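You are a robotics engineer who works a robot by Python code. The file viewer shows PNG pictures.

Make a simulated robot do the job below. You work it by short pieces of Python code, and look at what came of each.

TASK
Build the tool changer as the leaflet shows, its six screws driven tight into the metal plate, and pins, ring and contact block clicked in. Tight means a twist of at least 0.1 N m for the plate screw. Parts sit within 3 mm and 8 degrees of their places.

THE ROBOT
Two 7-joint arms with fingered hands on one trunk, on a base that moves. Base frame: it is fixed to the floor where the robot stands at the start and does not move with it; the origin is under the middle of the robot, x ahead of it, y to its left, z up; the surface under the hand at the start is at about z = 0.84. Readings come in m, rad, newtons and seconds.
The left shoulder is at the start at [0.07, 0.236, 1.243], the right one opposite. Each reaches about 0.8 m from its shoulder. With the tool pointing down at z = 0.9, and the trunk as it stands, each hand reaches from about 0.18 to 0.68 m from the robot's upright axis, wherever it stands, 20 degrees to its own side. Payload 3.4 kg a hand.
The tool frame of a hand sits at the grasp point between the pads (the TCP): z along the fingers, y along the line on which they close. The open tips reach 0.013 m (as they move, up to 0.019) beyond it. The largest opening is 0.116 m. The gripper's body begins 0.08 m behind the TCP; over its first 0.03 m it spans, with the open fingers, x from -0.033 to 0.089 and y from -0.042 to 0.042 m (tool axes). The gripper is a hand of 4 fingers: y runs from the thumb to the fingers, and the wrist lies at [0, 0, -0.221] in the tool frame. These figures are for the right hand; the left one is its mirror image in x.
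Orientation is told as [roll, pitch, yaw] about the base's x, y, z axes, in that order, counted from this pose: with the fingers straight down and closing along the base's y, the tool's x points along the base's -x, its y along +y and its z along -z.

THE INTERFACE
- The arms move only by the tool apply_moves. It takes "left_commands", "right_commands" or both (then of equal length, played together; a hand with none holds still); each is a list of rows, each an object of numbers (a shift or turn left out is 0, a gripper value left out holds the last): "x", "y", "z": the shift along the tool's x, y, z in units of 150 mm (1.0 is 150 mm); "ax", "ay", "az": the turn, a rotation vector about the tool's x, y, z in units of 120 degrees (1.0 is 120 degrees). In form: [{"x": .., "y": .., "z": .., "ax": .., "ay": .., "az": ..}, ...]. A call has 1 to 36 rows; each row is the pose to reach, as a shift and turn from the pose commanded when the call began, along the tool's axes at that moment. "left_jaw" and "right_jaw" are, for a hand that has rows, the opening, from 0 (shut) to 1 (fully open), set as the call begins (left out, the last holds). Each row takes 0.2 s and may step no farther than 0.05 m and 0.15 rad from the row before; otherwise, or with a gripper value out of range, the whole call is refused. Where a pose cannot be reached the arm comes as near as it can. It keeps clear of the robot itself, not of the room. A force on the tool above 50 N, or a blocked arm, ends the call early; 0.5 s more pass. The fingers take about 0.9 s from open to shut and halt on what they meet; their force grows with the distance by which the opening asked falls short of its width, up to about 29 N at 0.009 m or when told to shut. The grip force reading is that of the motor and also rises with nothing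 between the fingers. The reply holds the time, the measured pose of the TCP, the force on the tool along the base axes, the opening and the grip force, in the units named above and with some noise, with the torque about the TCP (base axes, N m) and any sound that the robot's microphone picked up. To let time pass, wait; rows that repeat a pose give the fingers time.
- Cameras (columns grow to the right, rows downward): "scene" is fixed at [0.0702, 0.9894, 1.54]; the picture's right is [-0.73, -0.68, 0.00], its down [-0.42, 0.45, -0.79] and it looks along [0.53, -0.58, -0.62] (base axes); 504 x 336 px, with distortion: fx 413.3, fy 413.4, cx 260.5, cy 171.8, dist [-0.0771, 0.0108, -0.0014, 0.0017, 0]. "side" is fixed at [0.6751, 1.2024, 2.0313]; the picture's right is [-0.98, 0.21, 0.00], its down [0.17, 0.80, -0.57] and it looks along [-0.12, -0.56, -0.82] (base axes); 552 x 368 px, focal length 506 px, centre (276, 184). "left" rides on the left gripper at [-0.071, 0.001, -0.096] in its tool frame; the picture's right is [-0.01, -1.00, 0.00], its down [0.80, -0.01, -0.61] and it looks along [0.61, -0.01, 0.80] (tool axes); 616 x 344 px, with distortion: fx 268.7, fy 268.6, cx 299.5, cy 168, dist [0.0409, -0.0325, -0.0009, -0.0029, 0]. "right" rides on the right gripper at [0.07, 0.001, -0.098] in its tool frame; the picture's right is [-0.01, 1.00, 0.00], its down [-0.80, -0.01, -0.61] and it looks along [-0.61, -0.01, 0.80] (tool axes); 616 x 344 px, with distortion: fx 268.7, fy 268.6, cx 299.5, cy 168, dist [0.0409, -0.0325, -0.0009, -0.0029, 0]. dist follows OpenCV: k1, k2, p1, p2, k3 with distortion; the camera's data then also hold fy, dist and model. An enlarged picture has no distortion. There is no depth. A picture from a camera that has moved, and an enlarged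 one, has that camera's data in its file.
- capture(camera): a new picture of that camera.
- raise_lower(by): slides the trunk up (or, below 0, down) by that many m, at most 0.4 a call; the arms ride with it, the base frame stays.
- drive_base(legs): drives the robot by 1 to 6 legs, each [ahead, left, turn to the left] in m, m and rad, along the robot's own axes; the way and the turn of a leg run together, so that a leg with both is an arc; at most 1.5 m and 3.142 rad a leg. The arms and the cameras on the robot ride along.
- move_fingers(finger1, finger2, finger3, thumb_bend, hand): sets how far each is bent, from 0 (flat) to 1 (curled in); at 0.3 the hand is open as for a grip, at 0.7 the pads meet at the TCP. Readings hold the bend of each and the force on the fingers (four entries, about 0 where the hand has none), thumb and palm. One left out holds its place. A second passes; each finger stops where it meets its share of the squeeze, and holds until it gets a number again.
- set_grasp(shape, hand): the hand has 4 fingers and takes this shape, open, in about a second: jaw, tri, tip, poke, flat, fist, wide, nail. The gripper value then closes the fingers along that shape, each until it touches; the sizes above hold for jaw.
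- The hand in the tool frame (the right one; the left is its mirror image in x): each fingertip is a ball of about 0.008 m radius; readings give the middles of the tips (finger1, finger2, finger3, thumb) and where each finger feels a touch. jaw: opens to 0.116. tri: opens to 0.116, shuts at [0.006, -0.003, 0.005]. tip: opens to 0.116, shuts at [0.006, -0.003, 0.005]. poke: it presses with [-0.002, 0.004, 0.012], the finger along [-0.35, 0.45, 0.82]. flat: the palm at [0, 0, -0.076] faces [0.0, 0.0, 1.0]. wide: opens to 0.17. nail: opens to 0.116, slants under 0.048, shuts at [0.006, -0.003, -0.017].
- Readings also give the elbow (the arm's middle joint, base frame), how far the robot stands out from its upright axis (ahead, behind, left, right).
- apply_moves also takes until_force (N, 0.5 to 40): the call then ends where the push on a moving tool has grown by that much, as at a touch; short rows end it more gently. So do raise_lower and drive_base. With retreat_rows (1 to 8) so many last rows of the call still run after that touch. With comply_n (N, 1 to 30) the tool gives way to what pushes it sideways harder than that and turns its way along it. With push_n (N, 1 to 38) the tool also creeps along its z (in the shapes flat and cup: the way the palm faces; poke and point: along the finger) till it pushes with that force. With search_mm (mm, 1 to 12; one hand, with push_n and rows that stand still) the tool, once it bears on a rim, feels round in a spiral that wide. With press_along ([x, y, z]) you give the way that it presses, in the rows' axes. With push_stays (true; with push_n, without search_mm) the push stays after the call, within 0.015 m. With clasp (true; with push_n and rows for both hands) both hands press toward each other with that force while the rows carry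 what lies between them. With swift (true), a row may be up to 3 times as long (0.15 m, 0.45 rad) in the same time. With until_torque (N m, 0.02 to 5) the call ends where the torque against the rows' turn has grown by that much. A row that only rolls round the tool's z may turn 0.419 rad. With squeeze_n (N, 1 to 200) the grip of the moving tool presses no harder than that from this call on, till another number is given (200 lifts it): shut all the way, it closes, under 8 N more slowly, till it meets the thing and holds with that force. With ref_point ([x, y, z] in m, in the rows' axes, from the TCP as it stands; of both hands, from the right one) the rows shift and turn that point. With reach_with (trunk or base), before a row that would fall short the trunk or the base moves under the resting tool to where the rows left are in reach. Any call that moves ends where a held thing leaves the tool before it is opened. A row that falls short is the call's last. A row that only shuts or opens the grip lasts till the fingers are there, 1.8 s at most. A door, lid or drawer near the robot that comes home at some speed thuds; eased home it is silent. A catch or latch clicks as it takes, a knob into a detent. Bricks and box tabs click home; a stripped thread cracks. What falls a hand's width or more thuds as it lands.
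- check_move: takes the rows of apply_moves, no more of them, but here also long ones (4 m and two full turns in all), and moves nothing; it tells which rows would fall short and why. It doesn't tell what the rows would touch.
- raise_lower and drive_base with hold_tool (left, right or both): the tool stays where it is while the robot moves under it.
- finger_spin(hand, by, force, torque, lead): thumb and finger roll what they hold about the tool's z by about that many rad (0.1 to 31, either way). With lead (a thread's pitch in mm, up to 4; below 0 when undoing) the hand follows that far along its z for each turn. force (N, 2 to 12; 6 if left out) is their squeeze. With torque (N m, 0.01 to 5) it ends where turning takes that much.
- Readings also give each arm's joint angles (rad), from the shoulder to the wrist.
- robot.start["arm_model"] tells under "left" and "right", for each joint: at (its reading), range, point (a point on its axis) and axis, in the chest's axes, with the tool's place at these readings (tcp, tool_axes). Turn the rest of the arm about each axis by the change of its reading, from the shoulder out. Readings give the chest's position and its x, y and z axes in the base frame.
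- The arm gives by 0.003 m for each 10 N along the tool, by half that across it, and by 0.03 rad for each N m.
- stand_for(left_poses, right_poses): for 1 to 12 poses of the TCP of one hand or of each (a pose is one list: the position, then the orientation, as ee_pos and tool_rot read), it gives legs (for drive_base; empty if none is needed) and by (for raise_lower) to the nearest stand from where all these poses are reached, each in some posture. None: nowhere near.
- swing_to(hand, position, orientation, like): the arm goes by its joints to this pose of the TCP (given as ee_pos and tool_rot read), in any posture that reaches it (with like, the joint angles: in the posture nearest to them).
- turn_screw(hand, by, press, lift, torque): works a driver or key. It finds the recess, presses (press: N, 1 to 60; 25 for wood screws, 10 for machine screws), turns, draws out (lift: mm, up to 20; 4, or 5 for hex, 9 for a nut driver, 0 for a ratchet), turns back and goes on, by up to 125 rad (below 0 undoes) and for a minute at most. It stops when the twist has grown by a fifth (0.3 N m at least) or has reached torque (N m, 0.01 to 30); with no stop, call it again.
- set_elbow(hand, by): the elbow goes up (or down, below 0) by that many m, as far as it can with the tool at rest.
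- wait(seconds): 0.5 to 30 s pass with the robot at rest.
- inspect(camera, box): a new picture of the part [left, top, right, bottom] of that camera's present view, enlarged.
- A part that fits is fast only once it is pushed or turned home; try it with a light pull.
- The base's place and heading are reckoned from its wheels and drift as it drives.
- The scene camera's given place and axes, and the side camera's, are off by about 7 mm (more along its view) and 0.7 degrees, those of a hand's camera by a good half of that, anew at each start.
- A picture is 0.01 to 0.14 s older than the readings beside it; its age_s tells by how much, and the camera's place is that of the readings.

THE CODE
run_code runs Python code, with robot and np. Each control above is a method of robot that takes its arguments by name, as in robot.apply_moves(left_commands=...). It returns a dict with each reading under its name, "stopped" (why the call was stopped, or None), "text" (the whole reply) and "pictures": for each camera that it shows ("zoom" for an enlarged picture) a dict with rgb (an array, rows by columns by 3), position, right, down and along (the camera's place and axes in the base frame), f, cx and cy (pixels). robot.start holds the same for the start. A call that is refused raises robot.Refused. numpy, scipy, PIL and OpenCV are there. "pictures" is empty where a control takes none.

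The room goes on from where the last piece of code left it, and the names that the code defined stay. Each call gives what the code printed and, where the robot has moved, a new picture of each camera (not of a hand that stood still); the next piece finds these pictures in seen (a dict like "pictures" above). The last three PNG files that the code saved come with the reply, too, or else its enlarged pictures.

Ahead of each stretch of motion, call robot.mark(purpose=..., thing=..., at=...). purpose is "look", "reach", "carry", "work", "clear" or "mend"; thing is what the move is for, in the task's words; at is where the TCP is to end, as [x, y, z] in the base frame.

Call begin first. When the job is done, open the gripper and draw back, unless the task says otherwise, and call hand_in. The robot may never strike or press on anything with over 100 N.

Request:
begin()

```text
The code runs in /workdir/runs/start0.
t: 0.0
left_ee_pos: [0.2861, 0.4089, 1.1117]
left_tool_rot: [0.0, 0.002, 0.0]
left_force: [-0.2, 0.3, 0.1]
left_wrist_torque: [0.03, 0.03, -0.01]
left_gripper_width: 0.1158
left_finger_force: 0.1
left_shape: jaw
left_bend: [0.3, 0.3, 0.3, 0.3]
left_finger forces: [0.0, 0.0, 0.0, 0.0, 0.0, 0.1]
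left_fingertips: [[-0.0189, 0.0667, 0.0052], [0.0195, 0.0663, 0.0045], [0.0192, -0.066, 0.0053], [-0.0188, -0.0661, 0.0049]]
left_joint angles: [1.025, 2.033, -0.806, 2.3, -1.222, 1.607, -1.208]
left_elbow: [-0.0074, 0.4919, 1.315]
right_ee_pos: [0.4085, 0.0546, 1.282]
right_tool_rot: [-0.002, 0.001, 0.0]
right_force: [0.5, -0.8, 0.3]
right_wrist_torque: [0.0, 0.0, 0.01]
right_gripper_width: 0.1157
right_finger_force: 0.0
right_shape: jaw
right_bend: [0.3, 0.3, 0.3, 0.3]
right_finger forces: [0.0, 0.0, 0.0, 0.0, 0.1, 0.0]
right_fingertips: [[0.0194, 0.0665, 0.0049], [-0.0192, 0.0662, 0.0052], [-0.0189, -0.066, 0.0045], [0.0189, -0.0656, 0.0053]]
right_joint angles: [2.011, -0.026, -1.246, 1.155, 1.881, -2.011, -0.246]
right_elbow: [0.3149, -0.2019, 1.3661]
trunk travel left (down, up): [-0.75, 0.19]
robot x, y, heading: [0.0002, 0.0008, 0.0]
stands out: [0.451, 0.263, 0.562, 0.293]
chest position: [0.0022, 0.0025, 1.2433]
chest axes: [[1.0, 0.0, -0.0018], [0.0, 1.0, -0.0017], [0.0018, 0.0017, 1.0]]
at 0 s; pictures: scene, right, left, side
```

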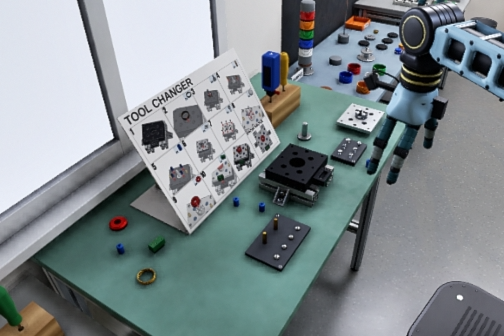

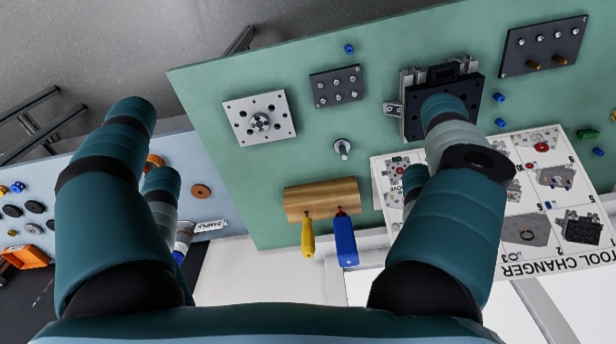

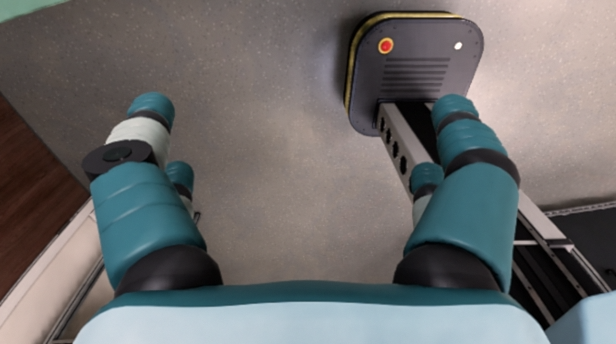

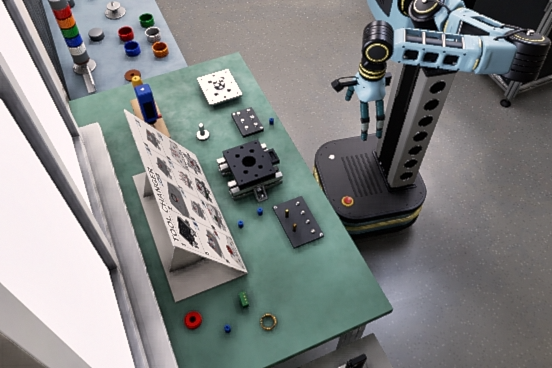

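```python
import json
print(robot.start.keys())
for k,v in robot.start['pictures'].items():
    print(k,{a:(b if a!='rgb' else b.shape) for a,b in v.items()})
print(robot.start['arm_model'])
r=robot.inspect(camera='scene',box=[115,45,285,235])
print(r['text'])
z=r['pictures']['zoom']; print({a:(b if a!='rgb' else b.shape) for a,b in z.items()})
```

```text
dict_keys(['stopped', 'text', 't', 'left_ee_pos', 'left_tool_rot', 'left_force', 'left_wrist_torque', 'left_gripper_width', 'left_finger_force', 'left_shape', 'left_bend', 'left_finger forces', 'left_fingertips', 'left_joint angles', 'left_elbow', 'right_ee_pos', 'right_tool_rot', 'right_force', 'right_wrist_torque', 'right_gripper_width', 'right_finger_force', 'right_shape', 'right_bend', 'right_finger forces', 'right_fingertips', 'right_joint angles', 'right_elbow', 'trunk travel left (down, up)', 'robot x, y, heading', 'stands out', 'chest position', 'chest axes', 'pictures', 'arm_model'])
scene {'position': array([0.0702, 0.9894, 1.54  ]), 'right': array([-0.7346, -0.6785,  0.    ]), 'down': array([-0.4187,  0.4533, -0.7869]), 'along': array([ 0.5339, -0.578 , -0.6171]), 'f': 413.3, 'cx': 260.5, 'cy': 171.8, 'fy': 413.4, 'dist': array([-0.0771,  0.0108, -0.0014,  0.0017,  0.    ]), 'model': 'radial', 'age_s': 0.059, 'rgb': (336, 504, 3)}
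right {'position': array([0.3387, 0.0574, 1.3791]), 'right': array([ 0.009 ,  1.    , -0.0012]), 'down': array([ 0.7945, -0.0065,  0.6073]), 'along': array([ 0.6072, -0.0064, -0.7946]), 'f': 268.7, 'cx': 299.5, 'cy': 168.0, 'fy': 268.6, 'dist': array([ 0.0409, -0.0325, -0.0009, -0.0029,  0.    ]), 'model': 'radial', 'age_s': 0.049, 'rgb': (344, 616, 3)}
left {'position': array([0.3575, 0.4102, 1.2074]), 'right': array([ 8.6e-03, -1.0e+00,  3.0e-04]), 'down': array([-0.7935, -0.0067,  0.6085]), 'along': array([-0.6085, -0.0054, -0.7935]), 'f': 268.7, 'cx': 299.5, 'cy': 168.0, 'fy': 268.6, 'dist': array([ 0.0409, -0.0325, -0.0009, -0.0029,  0.    ]), 'model': 'radial', 'age_s': 0.038, 'rgb': (344, 616, 3)}
side {'position': array([0.6751, 1.2024, 2.0313]), 'right': array([-0.9778,  0.2094,  0.    ]), 'down': array([ 0.1718,  0.8023, -0.5716]), 'along': array([-0.1197, -0.559 , -0.8205]), 'f': 505.5, 'cx': 276.0, 'cy': 184.0, 'age_s': 0.106, 'rgb': (368, 552, 3)}
{'left': {'at': [1.02538, 2.03366, -0.80617, 2.30017, -1.22103, 1.6078, -1.20742], 'range': [[-1.15192, 2.96706], [-0.40143, 2.56563], [-2.56563, 2.56563], [0.03491, 2.51327], [-2.86234, 2.86234], [-2.00713, 2.00713], [-3.00197, 3.00197]], 'point': [[0.0677, 0.167, 0.0005], [0.0677, 0.2339, 0.0006], [0.0364, 0.3073, 0.0197], [-0.0107, 0.4878, 0.0716], [0.0892, 0.4784, 0.0853], [0.2819, 0.405, 0.0932], [0.2821, 0.4051, 0.0382]], 'axis': [[0.0, -1.0, -0.0017], [0.5173, -0.0015, 0.8558], [0.3822, -0.8944, -0.2325], [0.1569, 0.3108, -0.9374], [-0.9337, 0.3561, -0.0382], [0.3562, 0.9344, 0.0038], [-0.0025, -0.0031, 1.0]], 'slides': [False, False, False, False, False, False, False], 'tcp': [0.2825, 0.4056, -0.1283], 'tool_axes': [[-1.0, 0.0008, -0.0025], [0.0008, 1.0, 0.0031], [0.0025, 0.0031, -1.0]]}, 'right': {'at': [2.01079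, -0.02583, -1.24634, 1.15506, 1.88129, -2.01027, -0.24662], 'range': [[-1.15192, 2.96706], [-0.40143, 2.56563], [-2.56563, 2.56563], [0.03491, 2.51327], [-2.86234, 2.86234], [-2.00713, 2.00713], [-3.00197, 3.00197]], 'point': [[0.0677, -0.1714, -0.0001], [0.0677, -0.2383, -0.0002], [0.1419, -0.2362, 0.0349], [0.3104, -0.2043, 0.1247], [0.3573, -0.1294, 0.1743], [0.4027, 0.0515, 0.2626], [0.4028, 0.0516, 0.2076]], 'axis': [[0.0, -1.0, -0.0017], [0.4276, 0.0016, -0.904], [0.9037, 0.025, 0.4275], [-0.3979, -0.3201, 0.8598], [0.22, 0.8765, 0.4282], [0.9696, -0.2445, 0.0023], [0.003, 0.0024, -1.0]], 'slides': [False, False, False, False, False, False, False], 'tcp': [0.4033, 0.052, 0.0412], 'tool_axes': [[-1.0, 0.0004, -0.003], [0.0004, 1.0, 0.0024], [0.003, 0.0024, -1.0]]}}
1.72 times; it has an f, cx and cy of its own
{'position': array([0.0702, 0.9894, 1.54  ]), 'right': array([-0.7346, -0.6785,  0.    ]), 'down': array([-0.4187,  0.4533, -0.7869]), 'along': array([ 0.5339, -0.578 , -0.6171]), 'f': 710.5, 'cx': 358.2, 'cy': 221.4, 'age_s': 0.059, 'rgb': (332, 504, 3)}
at 0 s; pictures: 002_zoom.png
```

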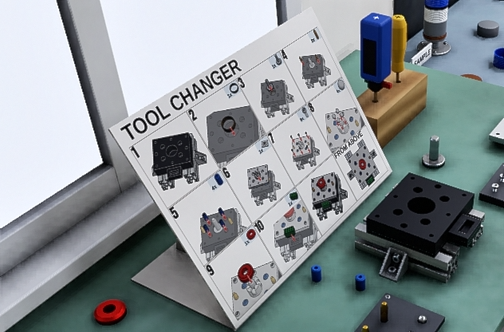

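```python
import cv2
from PIL import Image
np.set_printoptions(precision=4,suppress=True,linewidth=150)
def camR(c): return np.array([c['right'],c['down'],c['along']],float)
def proj(c,P):
    P=np.asarray(P,float); sh=P.shape[:-1]
    Q=(P.reshape(-1,3)-c['position'])@camR(c).T
    x=Q[:,0]/Q[:,2]; y=Q[:,1]/Q[:,2]
    if c.get('dist') is not None:
        k1,k2,p1,p2,k3=c['dist']; r2=x*x+y*y
        f=1+k1*r2+k2*r2**2+k3*r2**3
        x,y=x*f+2*p1*x*y+p2*(r2+2*x*x), y*f+p1*(r2+2*y*y)+2*p2*x*y
    return np.stack([c['f']*x+c['cx'],c.get('fy',c['f'])*y+c['cy']],-1).reshape(sh+(2,))
def ray(c,uv):
    uv=np.asarray(uv,float).reshape(-1,2)
    K=np.array([[c['f'],0,c['cx']],[0,c.get('fy',c['f']),c['cy']],[0,0,1]])
    if c.get('dist') is not None:
        n=cv2.undistortPoints(uv.reshape(-1,1,2),K,np.array(c['dist'])).reshape(-1,2)
    else:
        n=(uv-[c['cx'],c['cy']])/[K[0,0],K[1,1]]
    d=np.c_[n,np.ones(len(n))]@np.linalg.inv(camR(c)).T
    return d/np.linalg.norm(d,axis=1,keepdims=True)
def onz(c,uv,z):
    d=ray(c,uv); t=(z-c['position'][2])/d[:,2]
    return (c['position']+d*t[:,None]).squeeze()
def tri(obs):
    A=np.zeros((3,3));b=np.zeros(3);L=[]
    for c,uv in obs:
        d=ray(c,uv)[0]; M=np.eye(3)-np.outer(d,d); A+=M;b+=M@c['position'];L.append((M,c['position']))
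    p=np.linalg.solve(A,b)
    return p,np.array([np.linalg.norm(M@(p-o)) for M,o in L])
def zoom(cam,box):
    return robot.inspect(camera=cam,box=[int(round(b)) for b in box])['pictures']['zoom']
def save(name,img,s=1):
    if s!=1: img=cv2.resize(img,None,fx=s,fy=s,interpolation=cv2.INTER_CUBIC)
    Image.fromarray(img).save(name)
S0=robot.start['pictures']
def mosaic(cam,base,box,k=6):
    """ideal pinhole mosaic, k times, of box"""
    H,W=base['rgb'].shape[:2]; tw,th=W/k,H/k
    c={a:base[a] for a in ['position','right','down','along']}
    c['f']=base['f']*k; c['cx']=0;c['cy']=0
    cs=np.array([[box[0],box[1]],[box[2],box[1]],[box[0],box[3]],[box[2],box[3]]],float)
    q=proj(c,base['position']+ray(base,cs))
    lo=q.min(0);hi=q.max(0); c['cx']=-lo[0];c['cy']=-lo[1]
    w,h=(hi-lo).astype(int)
    acc=np.zeros((h,w,3));wt=np.zeros((h,w))
    nx=int(np.ceil((box[2]-box[0]-tw*.9)/(tw*.8)))+1; ny=int(np.ceil((box[3]-box[1]-th*.9)/(th*.8)))+1
    xs=np.linspace(box[0]+tw*.45,box[2]-tw*.45,nx) if nx>1 else [(box[0]+box[2])/2]
    ys=np.linspace(box[1]+th*.45,box[3]-th*.45,ny) if ny>1 else [(box[1]+box[3])/2]
    for x in xs:
        for y in ys:
            x=np.clip(x,tw/2,W-tw/2);y=np.clip(y,th/2,H-th/2)
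            z=zoom(cam,[x-tw/2,y-th/2,x+tw/2,y+th/2])
            Kz=np.array([[z['f'],0,z['cx']],[0,z['f'],z['cy']],[0,0,1]]);Kc=np.array([[c['f'],0,c['cx']],[0,c['f'],c['cy']],[0,0,1]])
            Hm=Kc@camR(c)@np.linalg.inv(camR(z))@np.linalg.inv(Kz)
            zh,zw=z['rgb'].shape[:2]
            m=np.outer(np.minimum(np.arange(zh)+1,zh-np.arange(zh)).clip(0,30),np.minimum(np.arange(zw)+1,zw-np.arange(zw)).clip(0,30)).astype(np.float32)
            mw=cv2.warpPerspective(m,Hm,(w,h))
            acc+=cv2.warpPerspective(z['rgb'],Hm,(w,h),flags=cv2.INTER_CUBIC,borderMode=cv2.BORDER_REPLICATE)*mw[...,None]; wt+=mw
    c['rgb']=(acc/np.maximum(wt,1e-6)[...,None]).clip(0,255).astype(np.uint8)
    return c
L=mosaic('scene',S0['scene'],[112,42,288,240])
print(L['rgb'].shape)
save('leaf.png',L['rgb'])
```

```text
(1207, 1073, 3)
at 0 s; pictures: leaf.png
```

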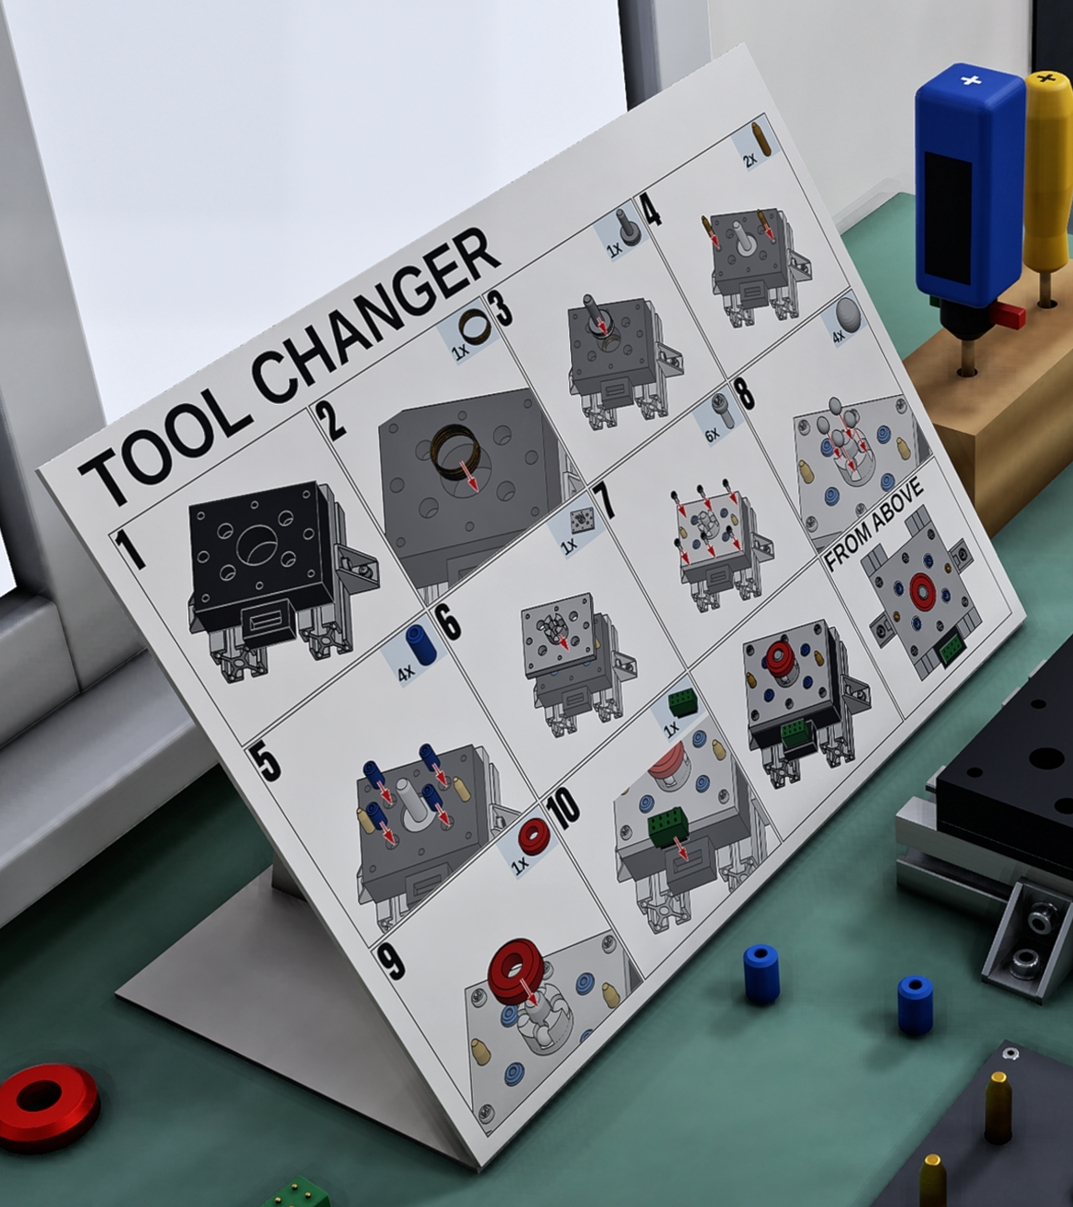

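```python
src=np.float32([[40,467],[744,42],[1024,618],[480,1168]])
W_,H_=2000,1700
Hm=cv2.getPerspectiveTransform(src,np.float32([[0,0],[W_,0],[W_,H_],[0,H_]]))
LR=cv2.warpPerspective(L['rgb'],Hm,(W_,H_),flags=cv2.INTER_CUBIC)
save('leafr.png',LR)
SD=mosaic('side',S0['side'],[115,55,335,345])
save('side.png',SD['rgb'])
RT=mosaic('right',S0['right'],[210,10,614,280])
save('rt.png',RT['rgb'])
print(SD['rgb'].shape,RT['rgb'].shape)
```

```text
(1739, 1319, 3) (1684, 2515, 3)
at 0 s; pictures: leafr.png, side.png
```

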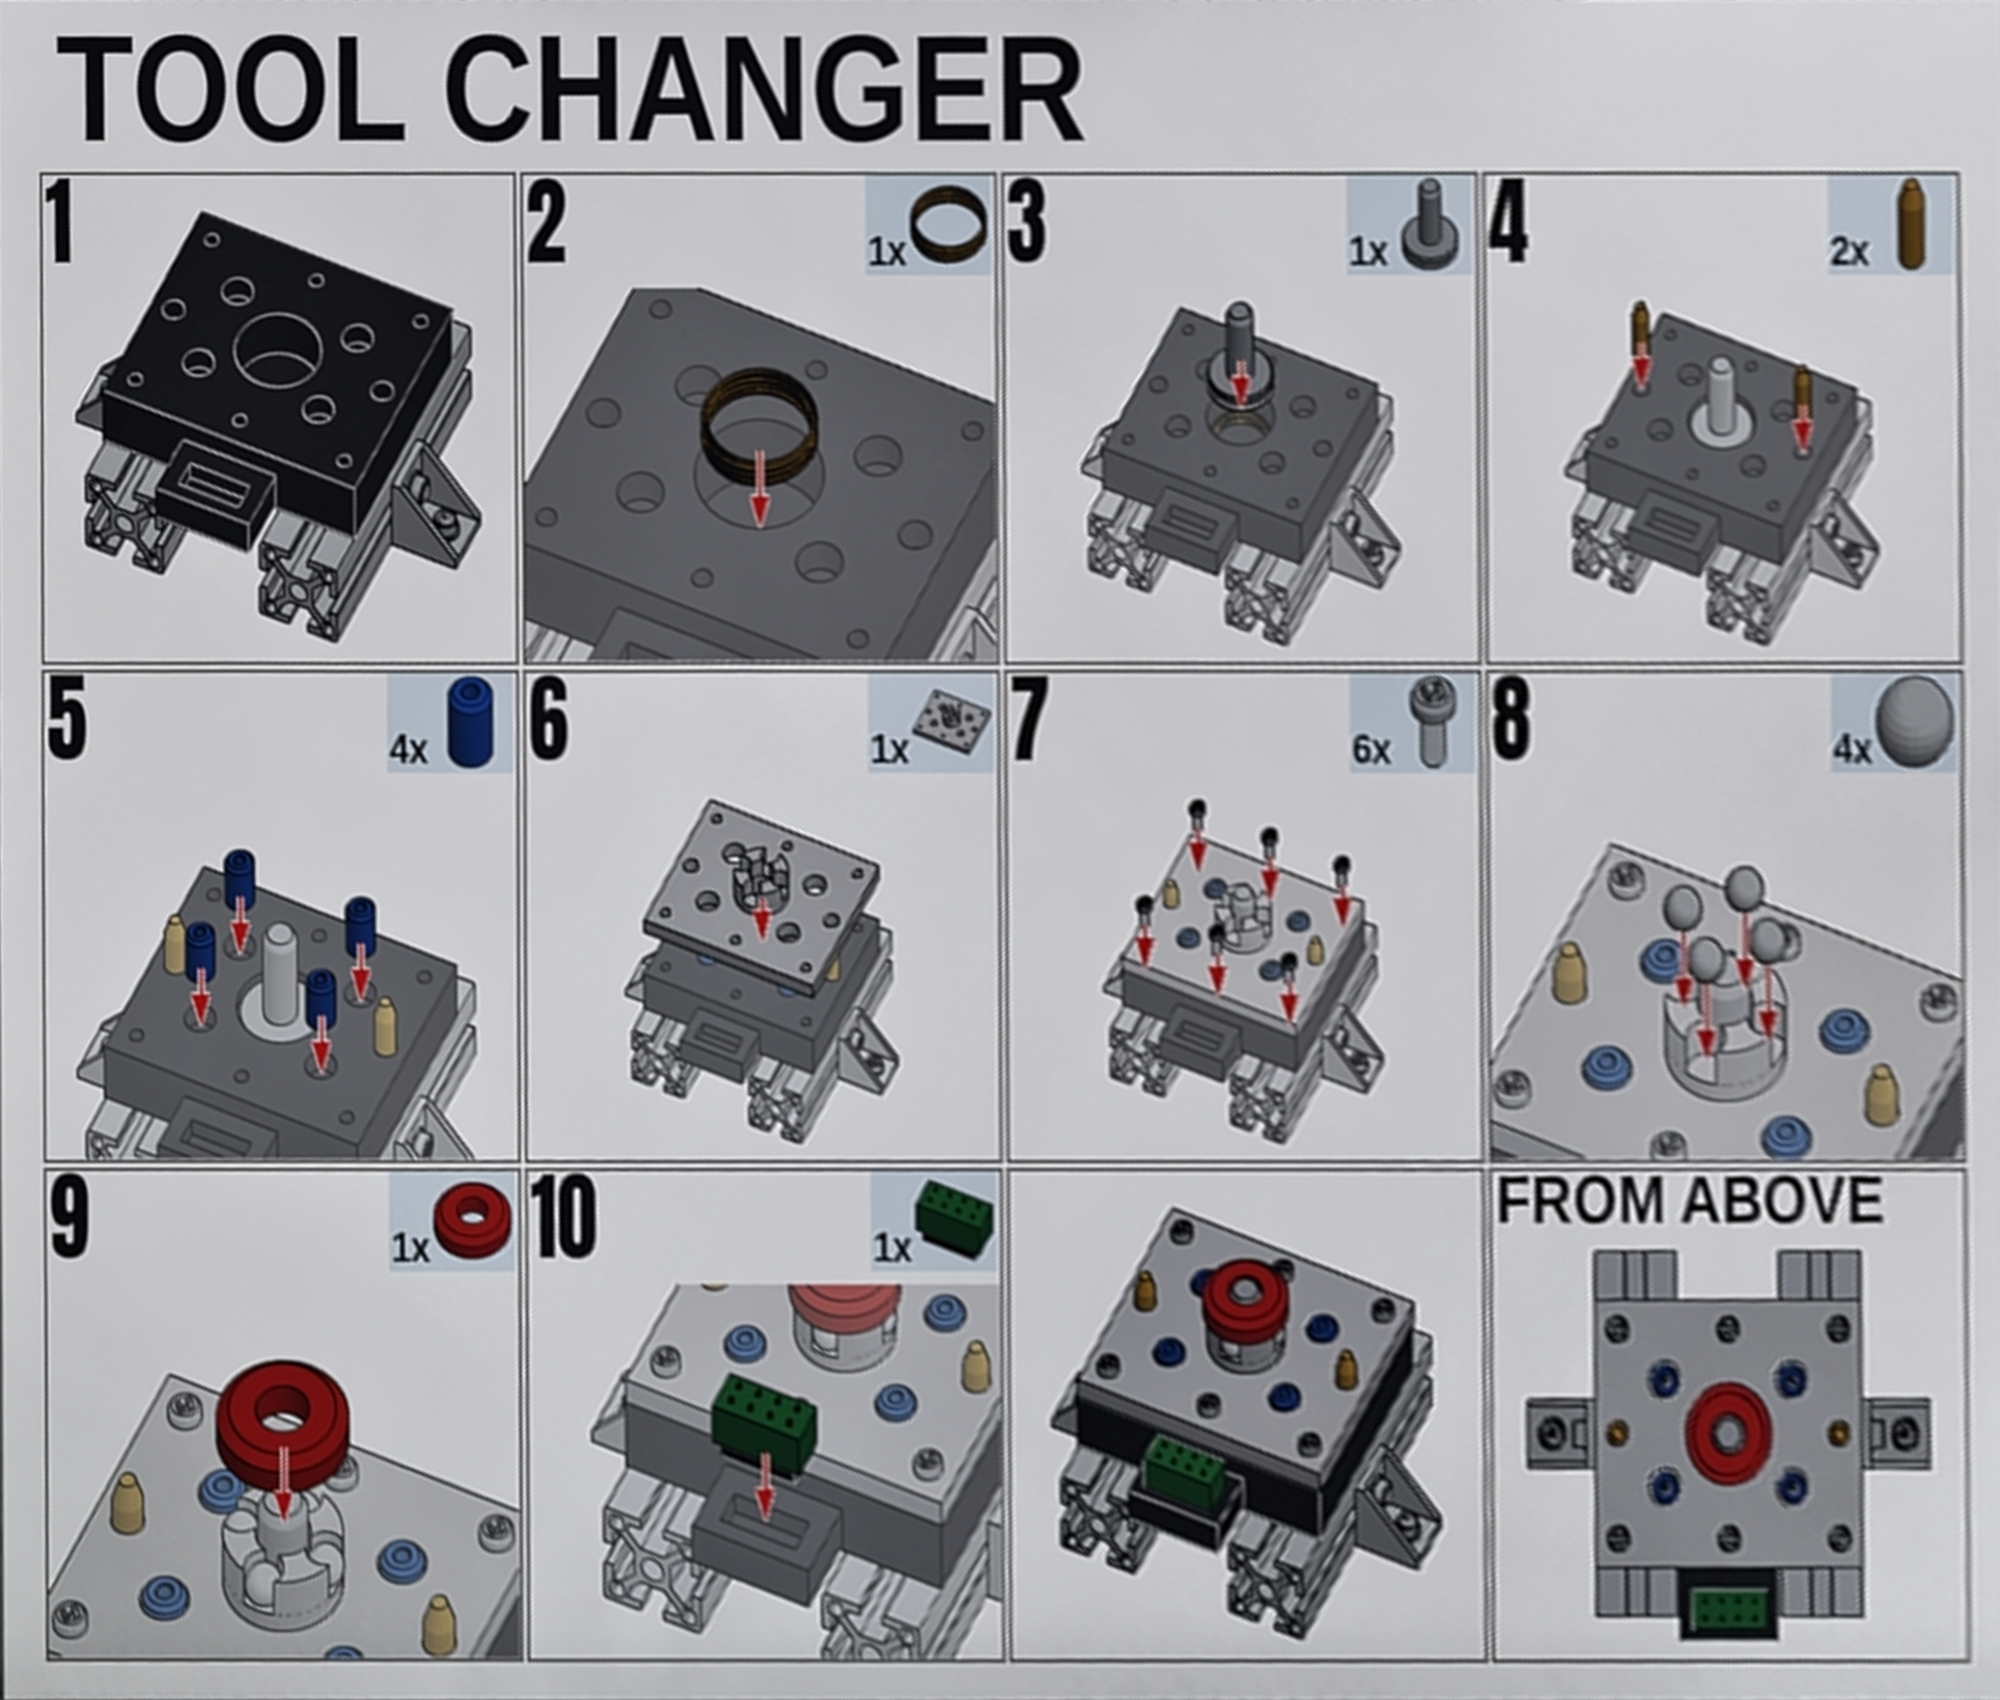

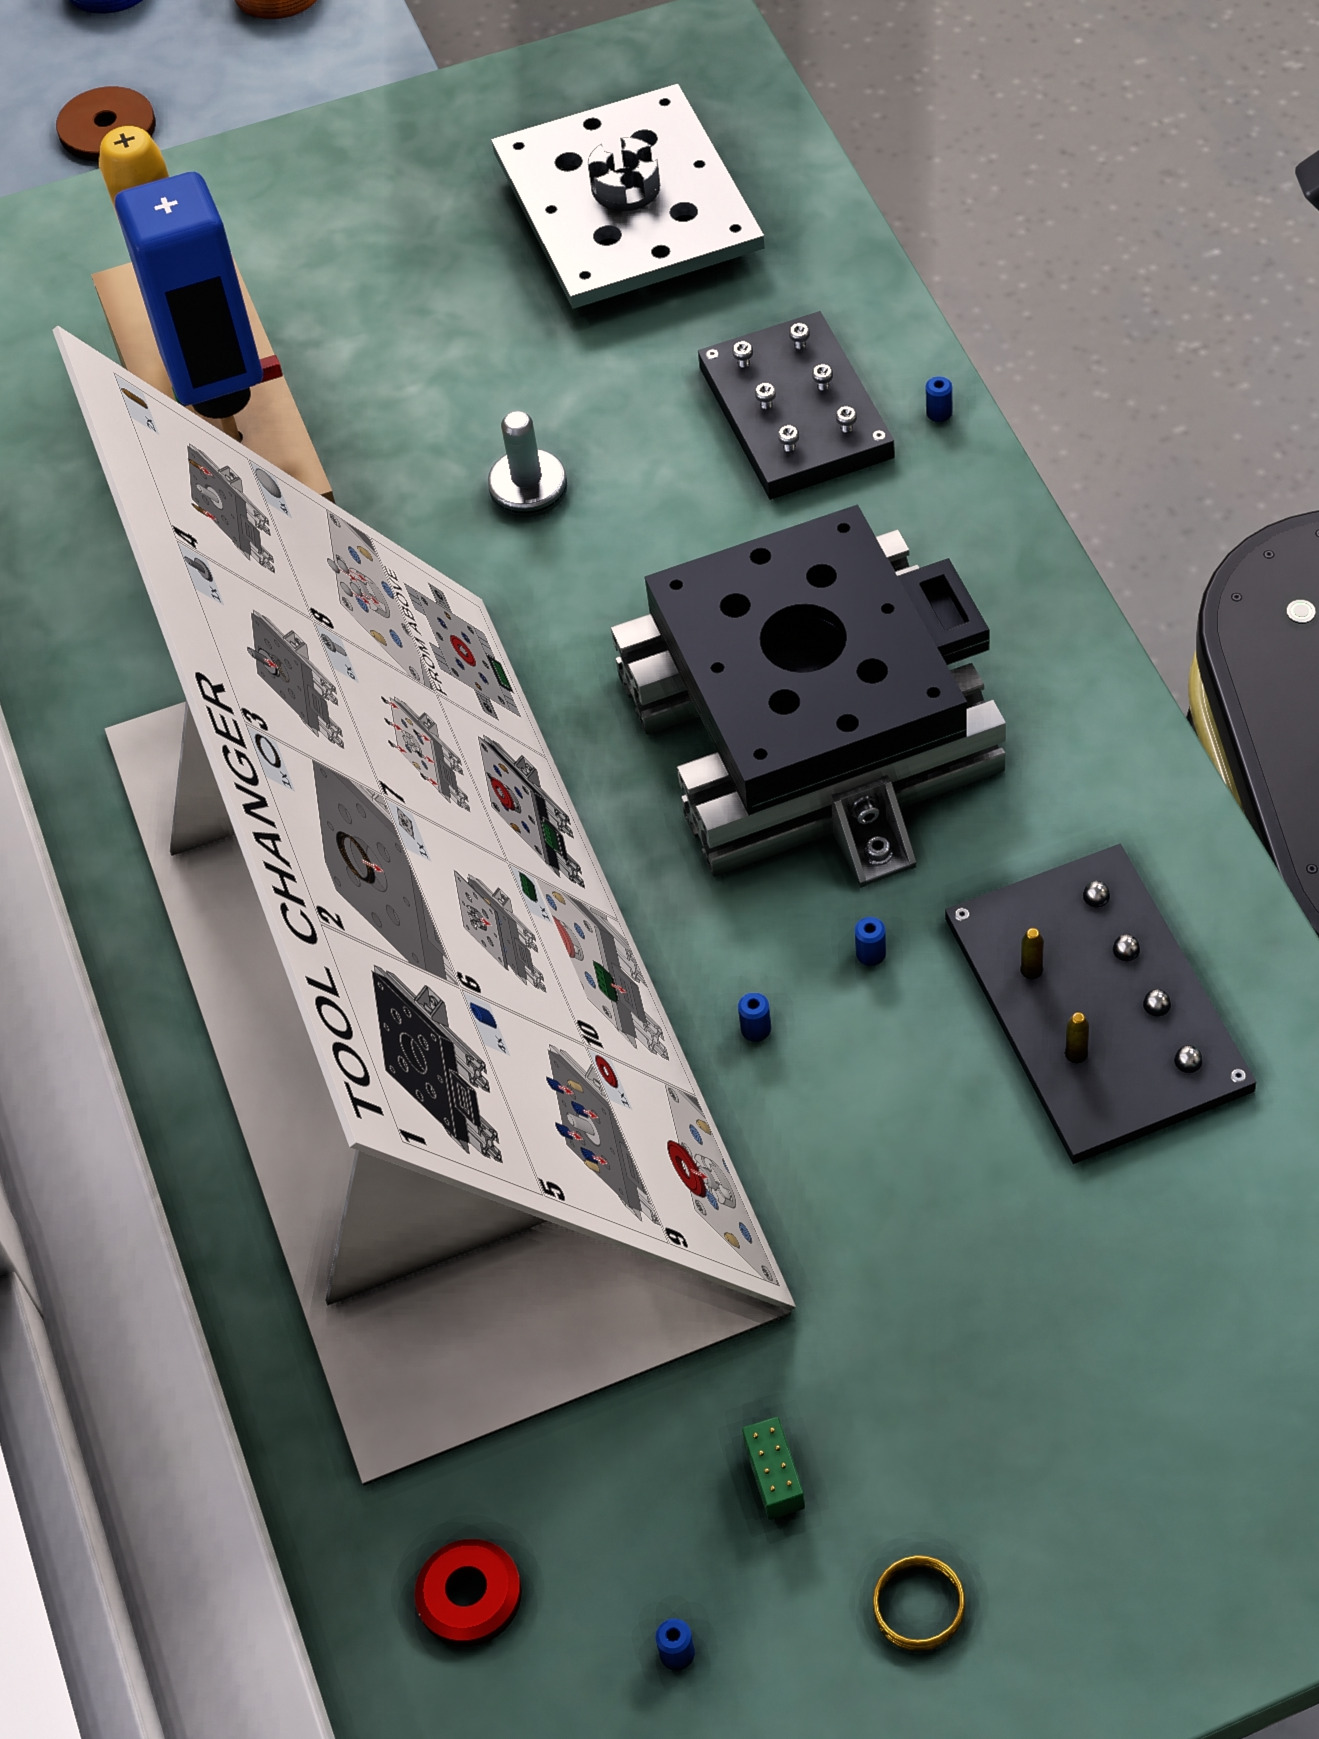

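```python
save('rt1.png',RT['rgb'][0:1650,0:1250])
save('rt2.png',RT['rgb'][0:1100,1050:2515])
SC=mosaic('scene',S0['scene'],[100,40,400,295])
save('sc.png',SC['rgb']);print(SC['rgb'].shape)
```

```text
(1561, 1833, 3)
at 0 s; pictures: rt1.png, rt2.png, sc.png
```

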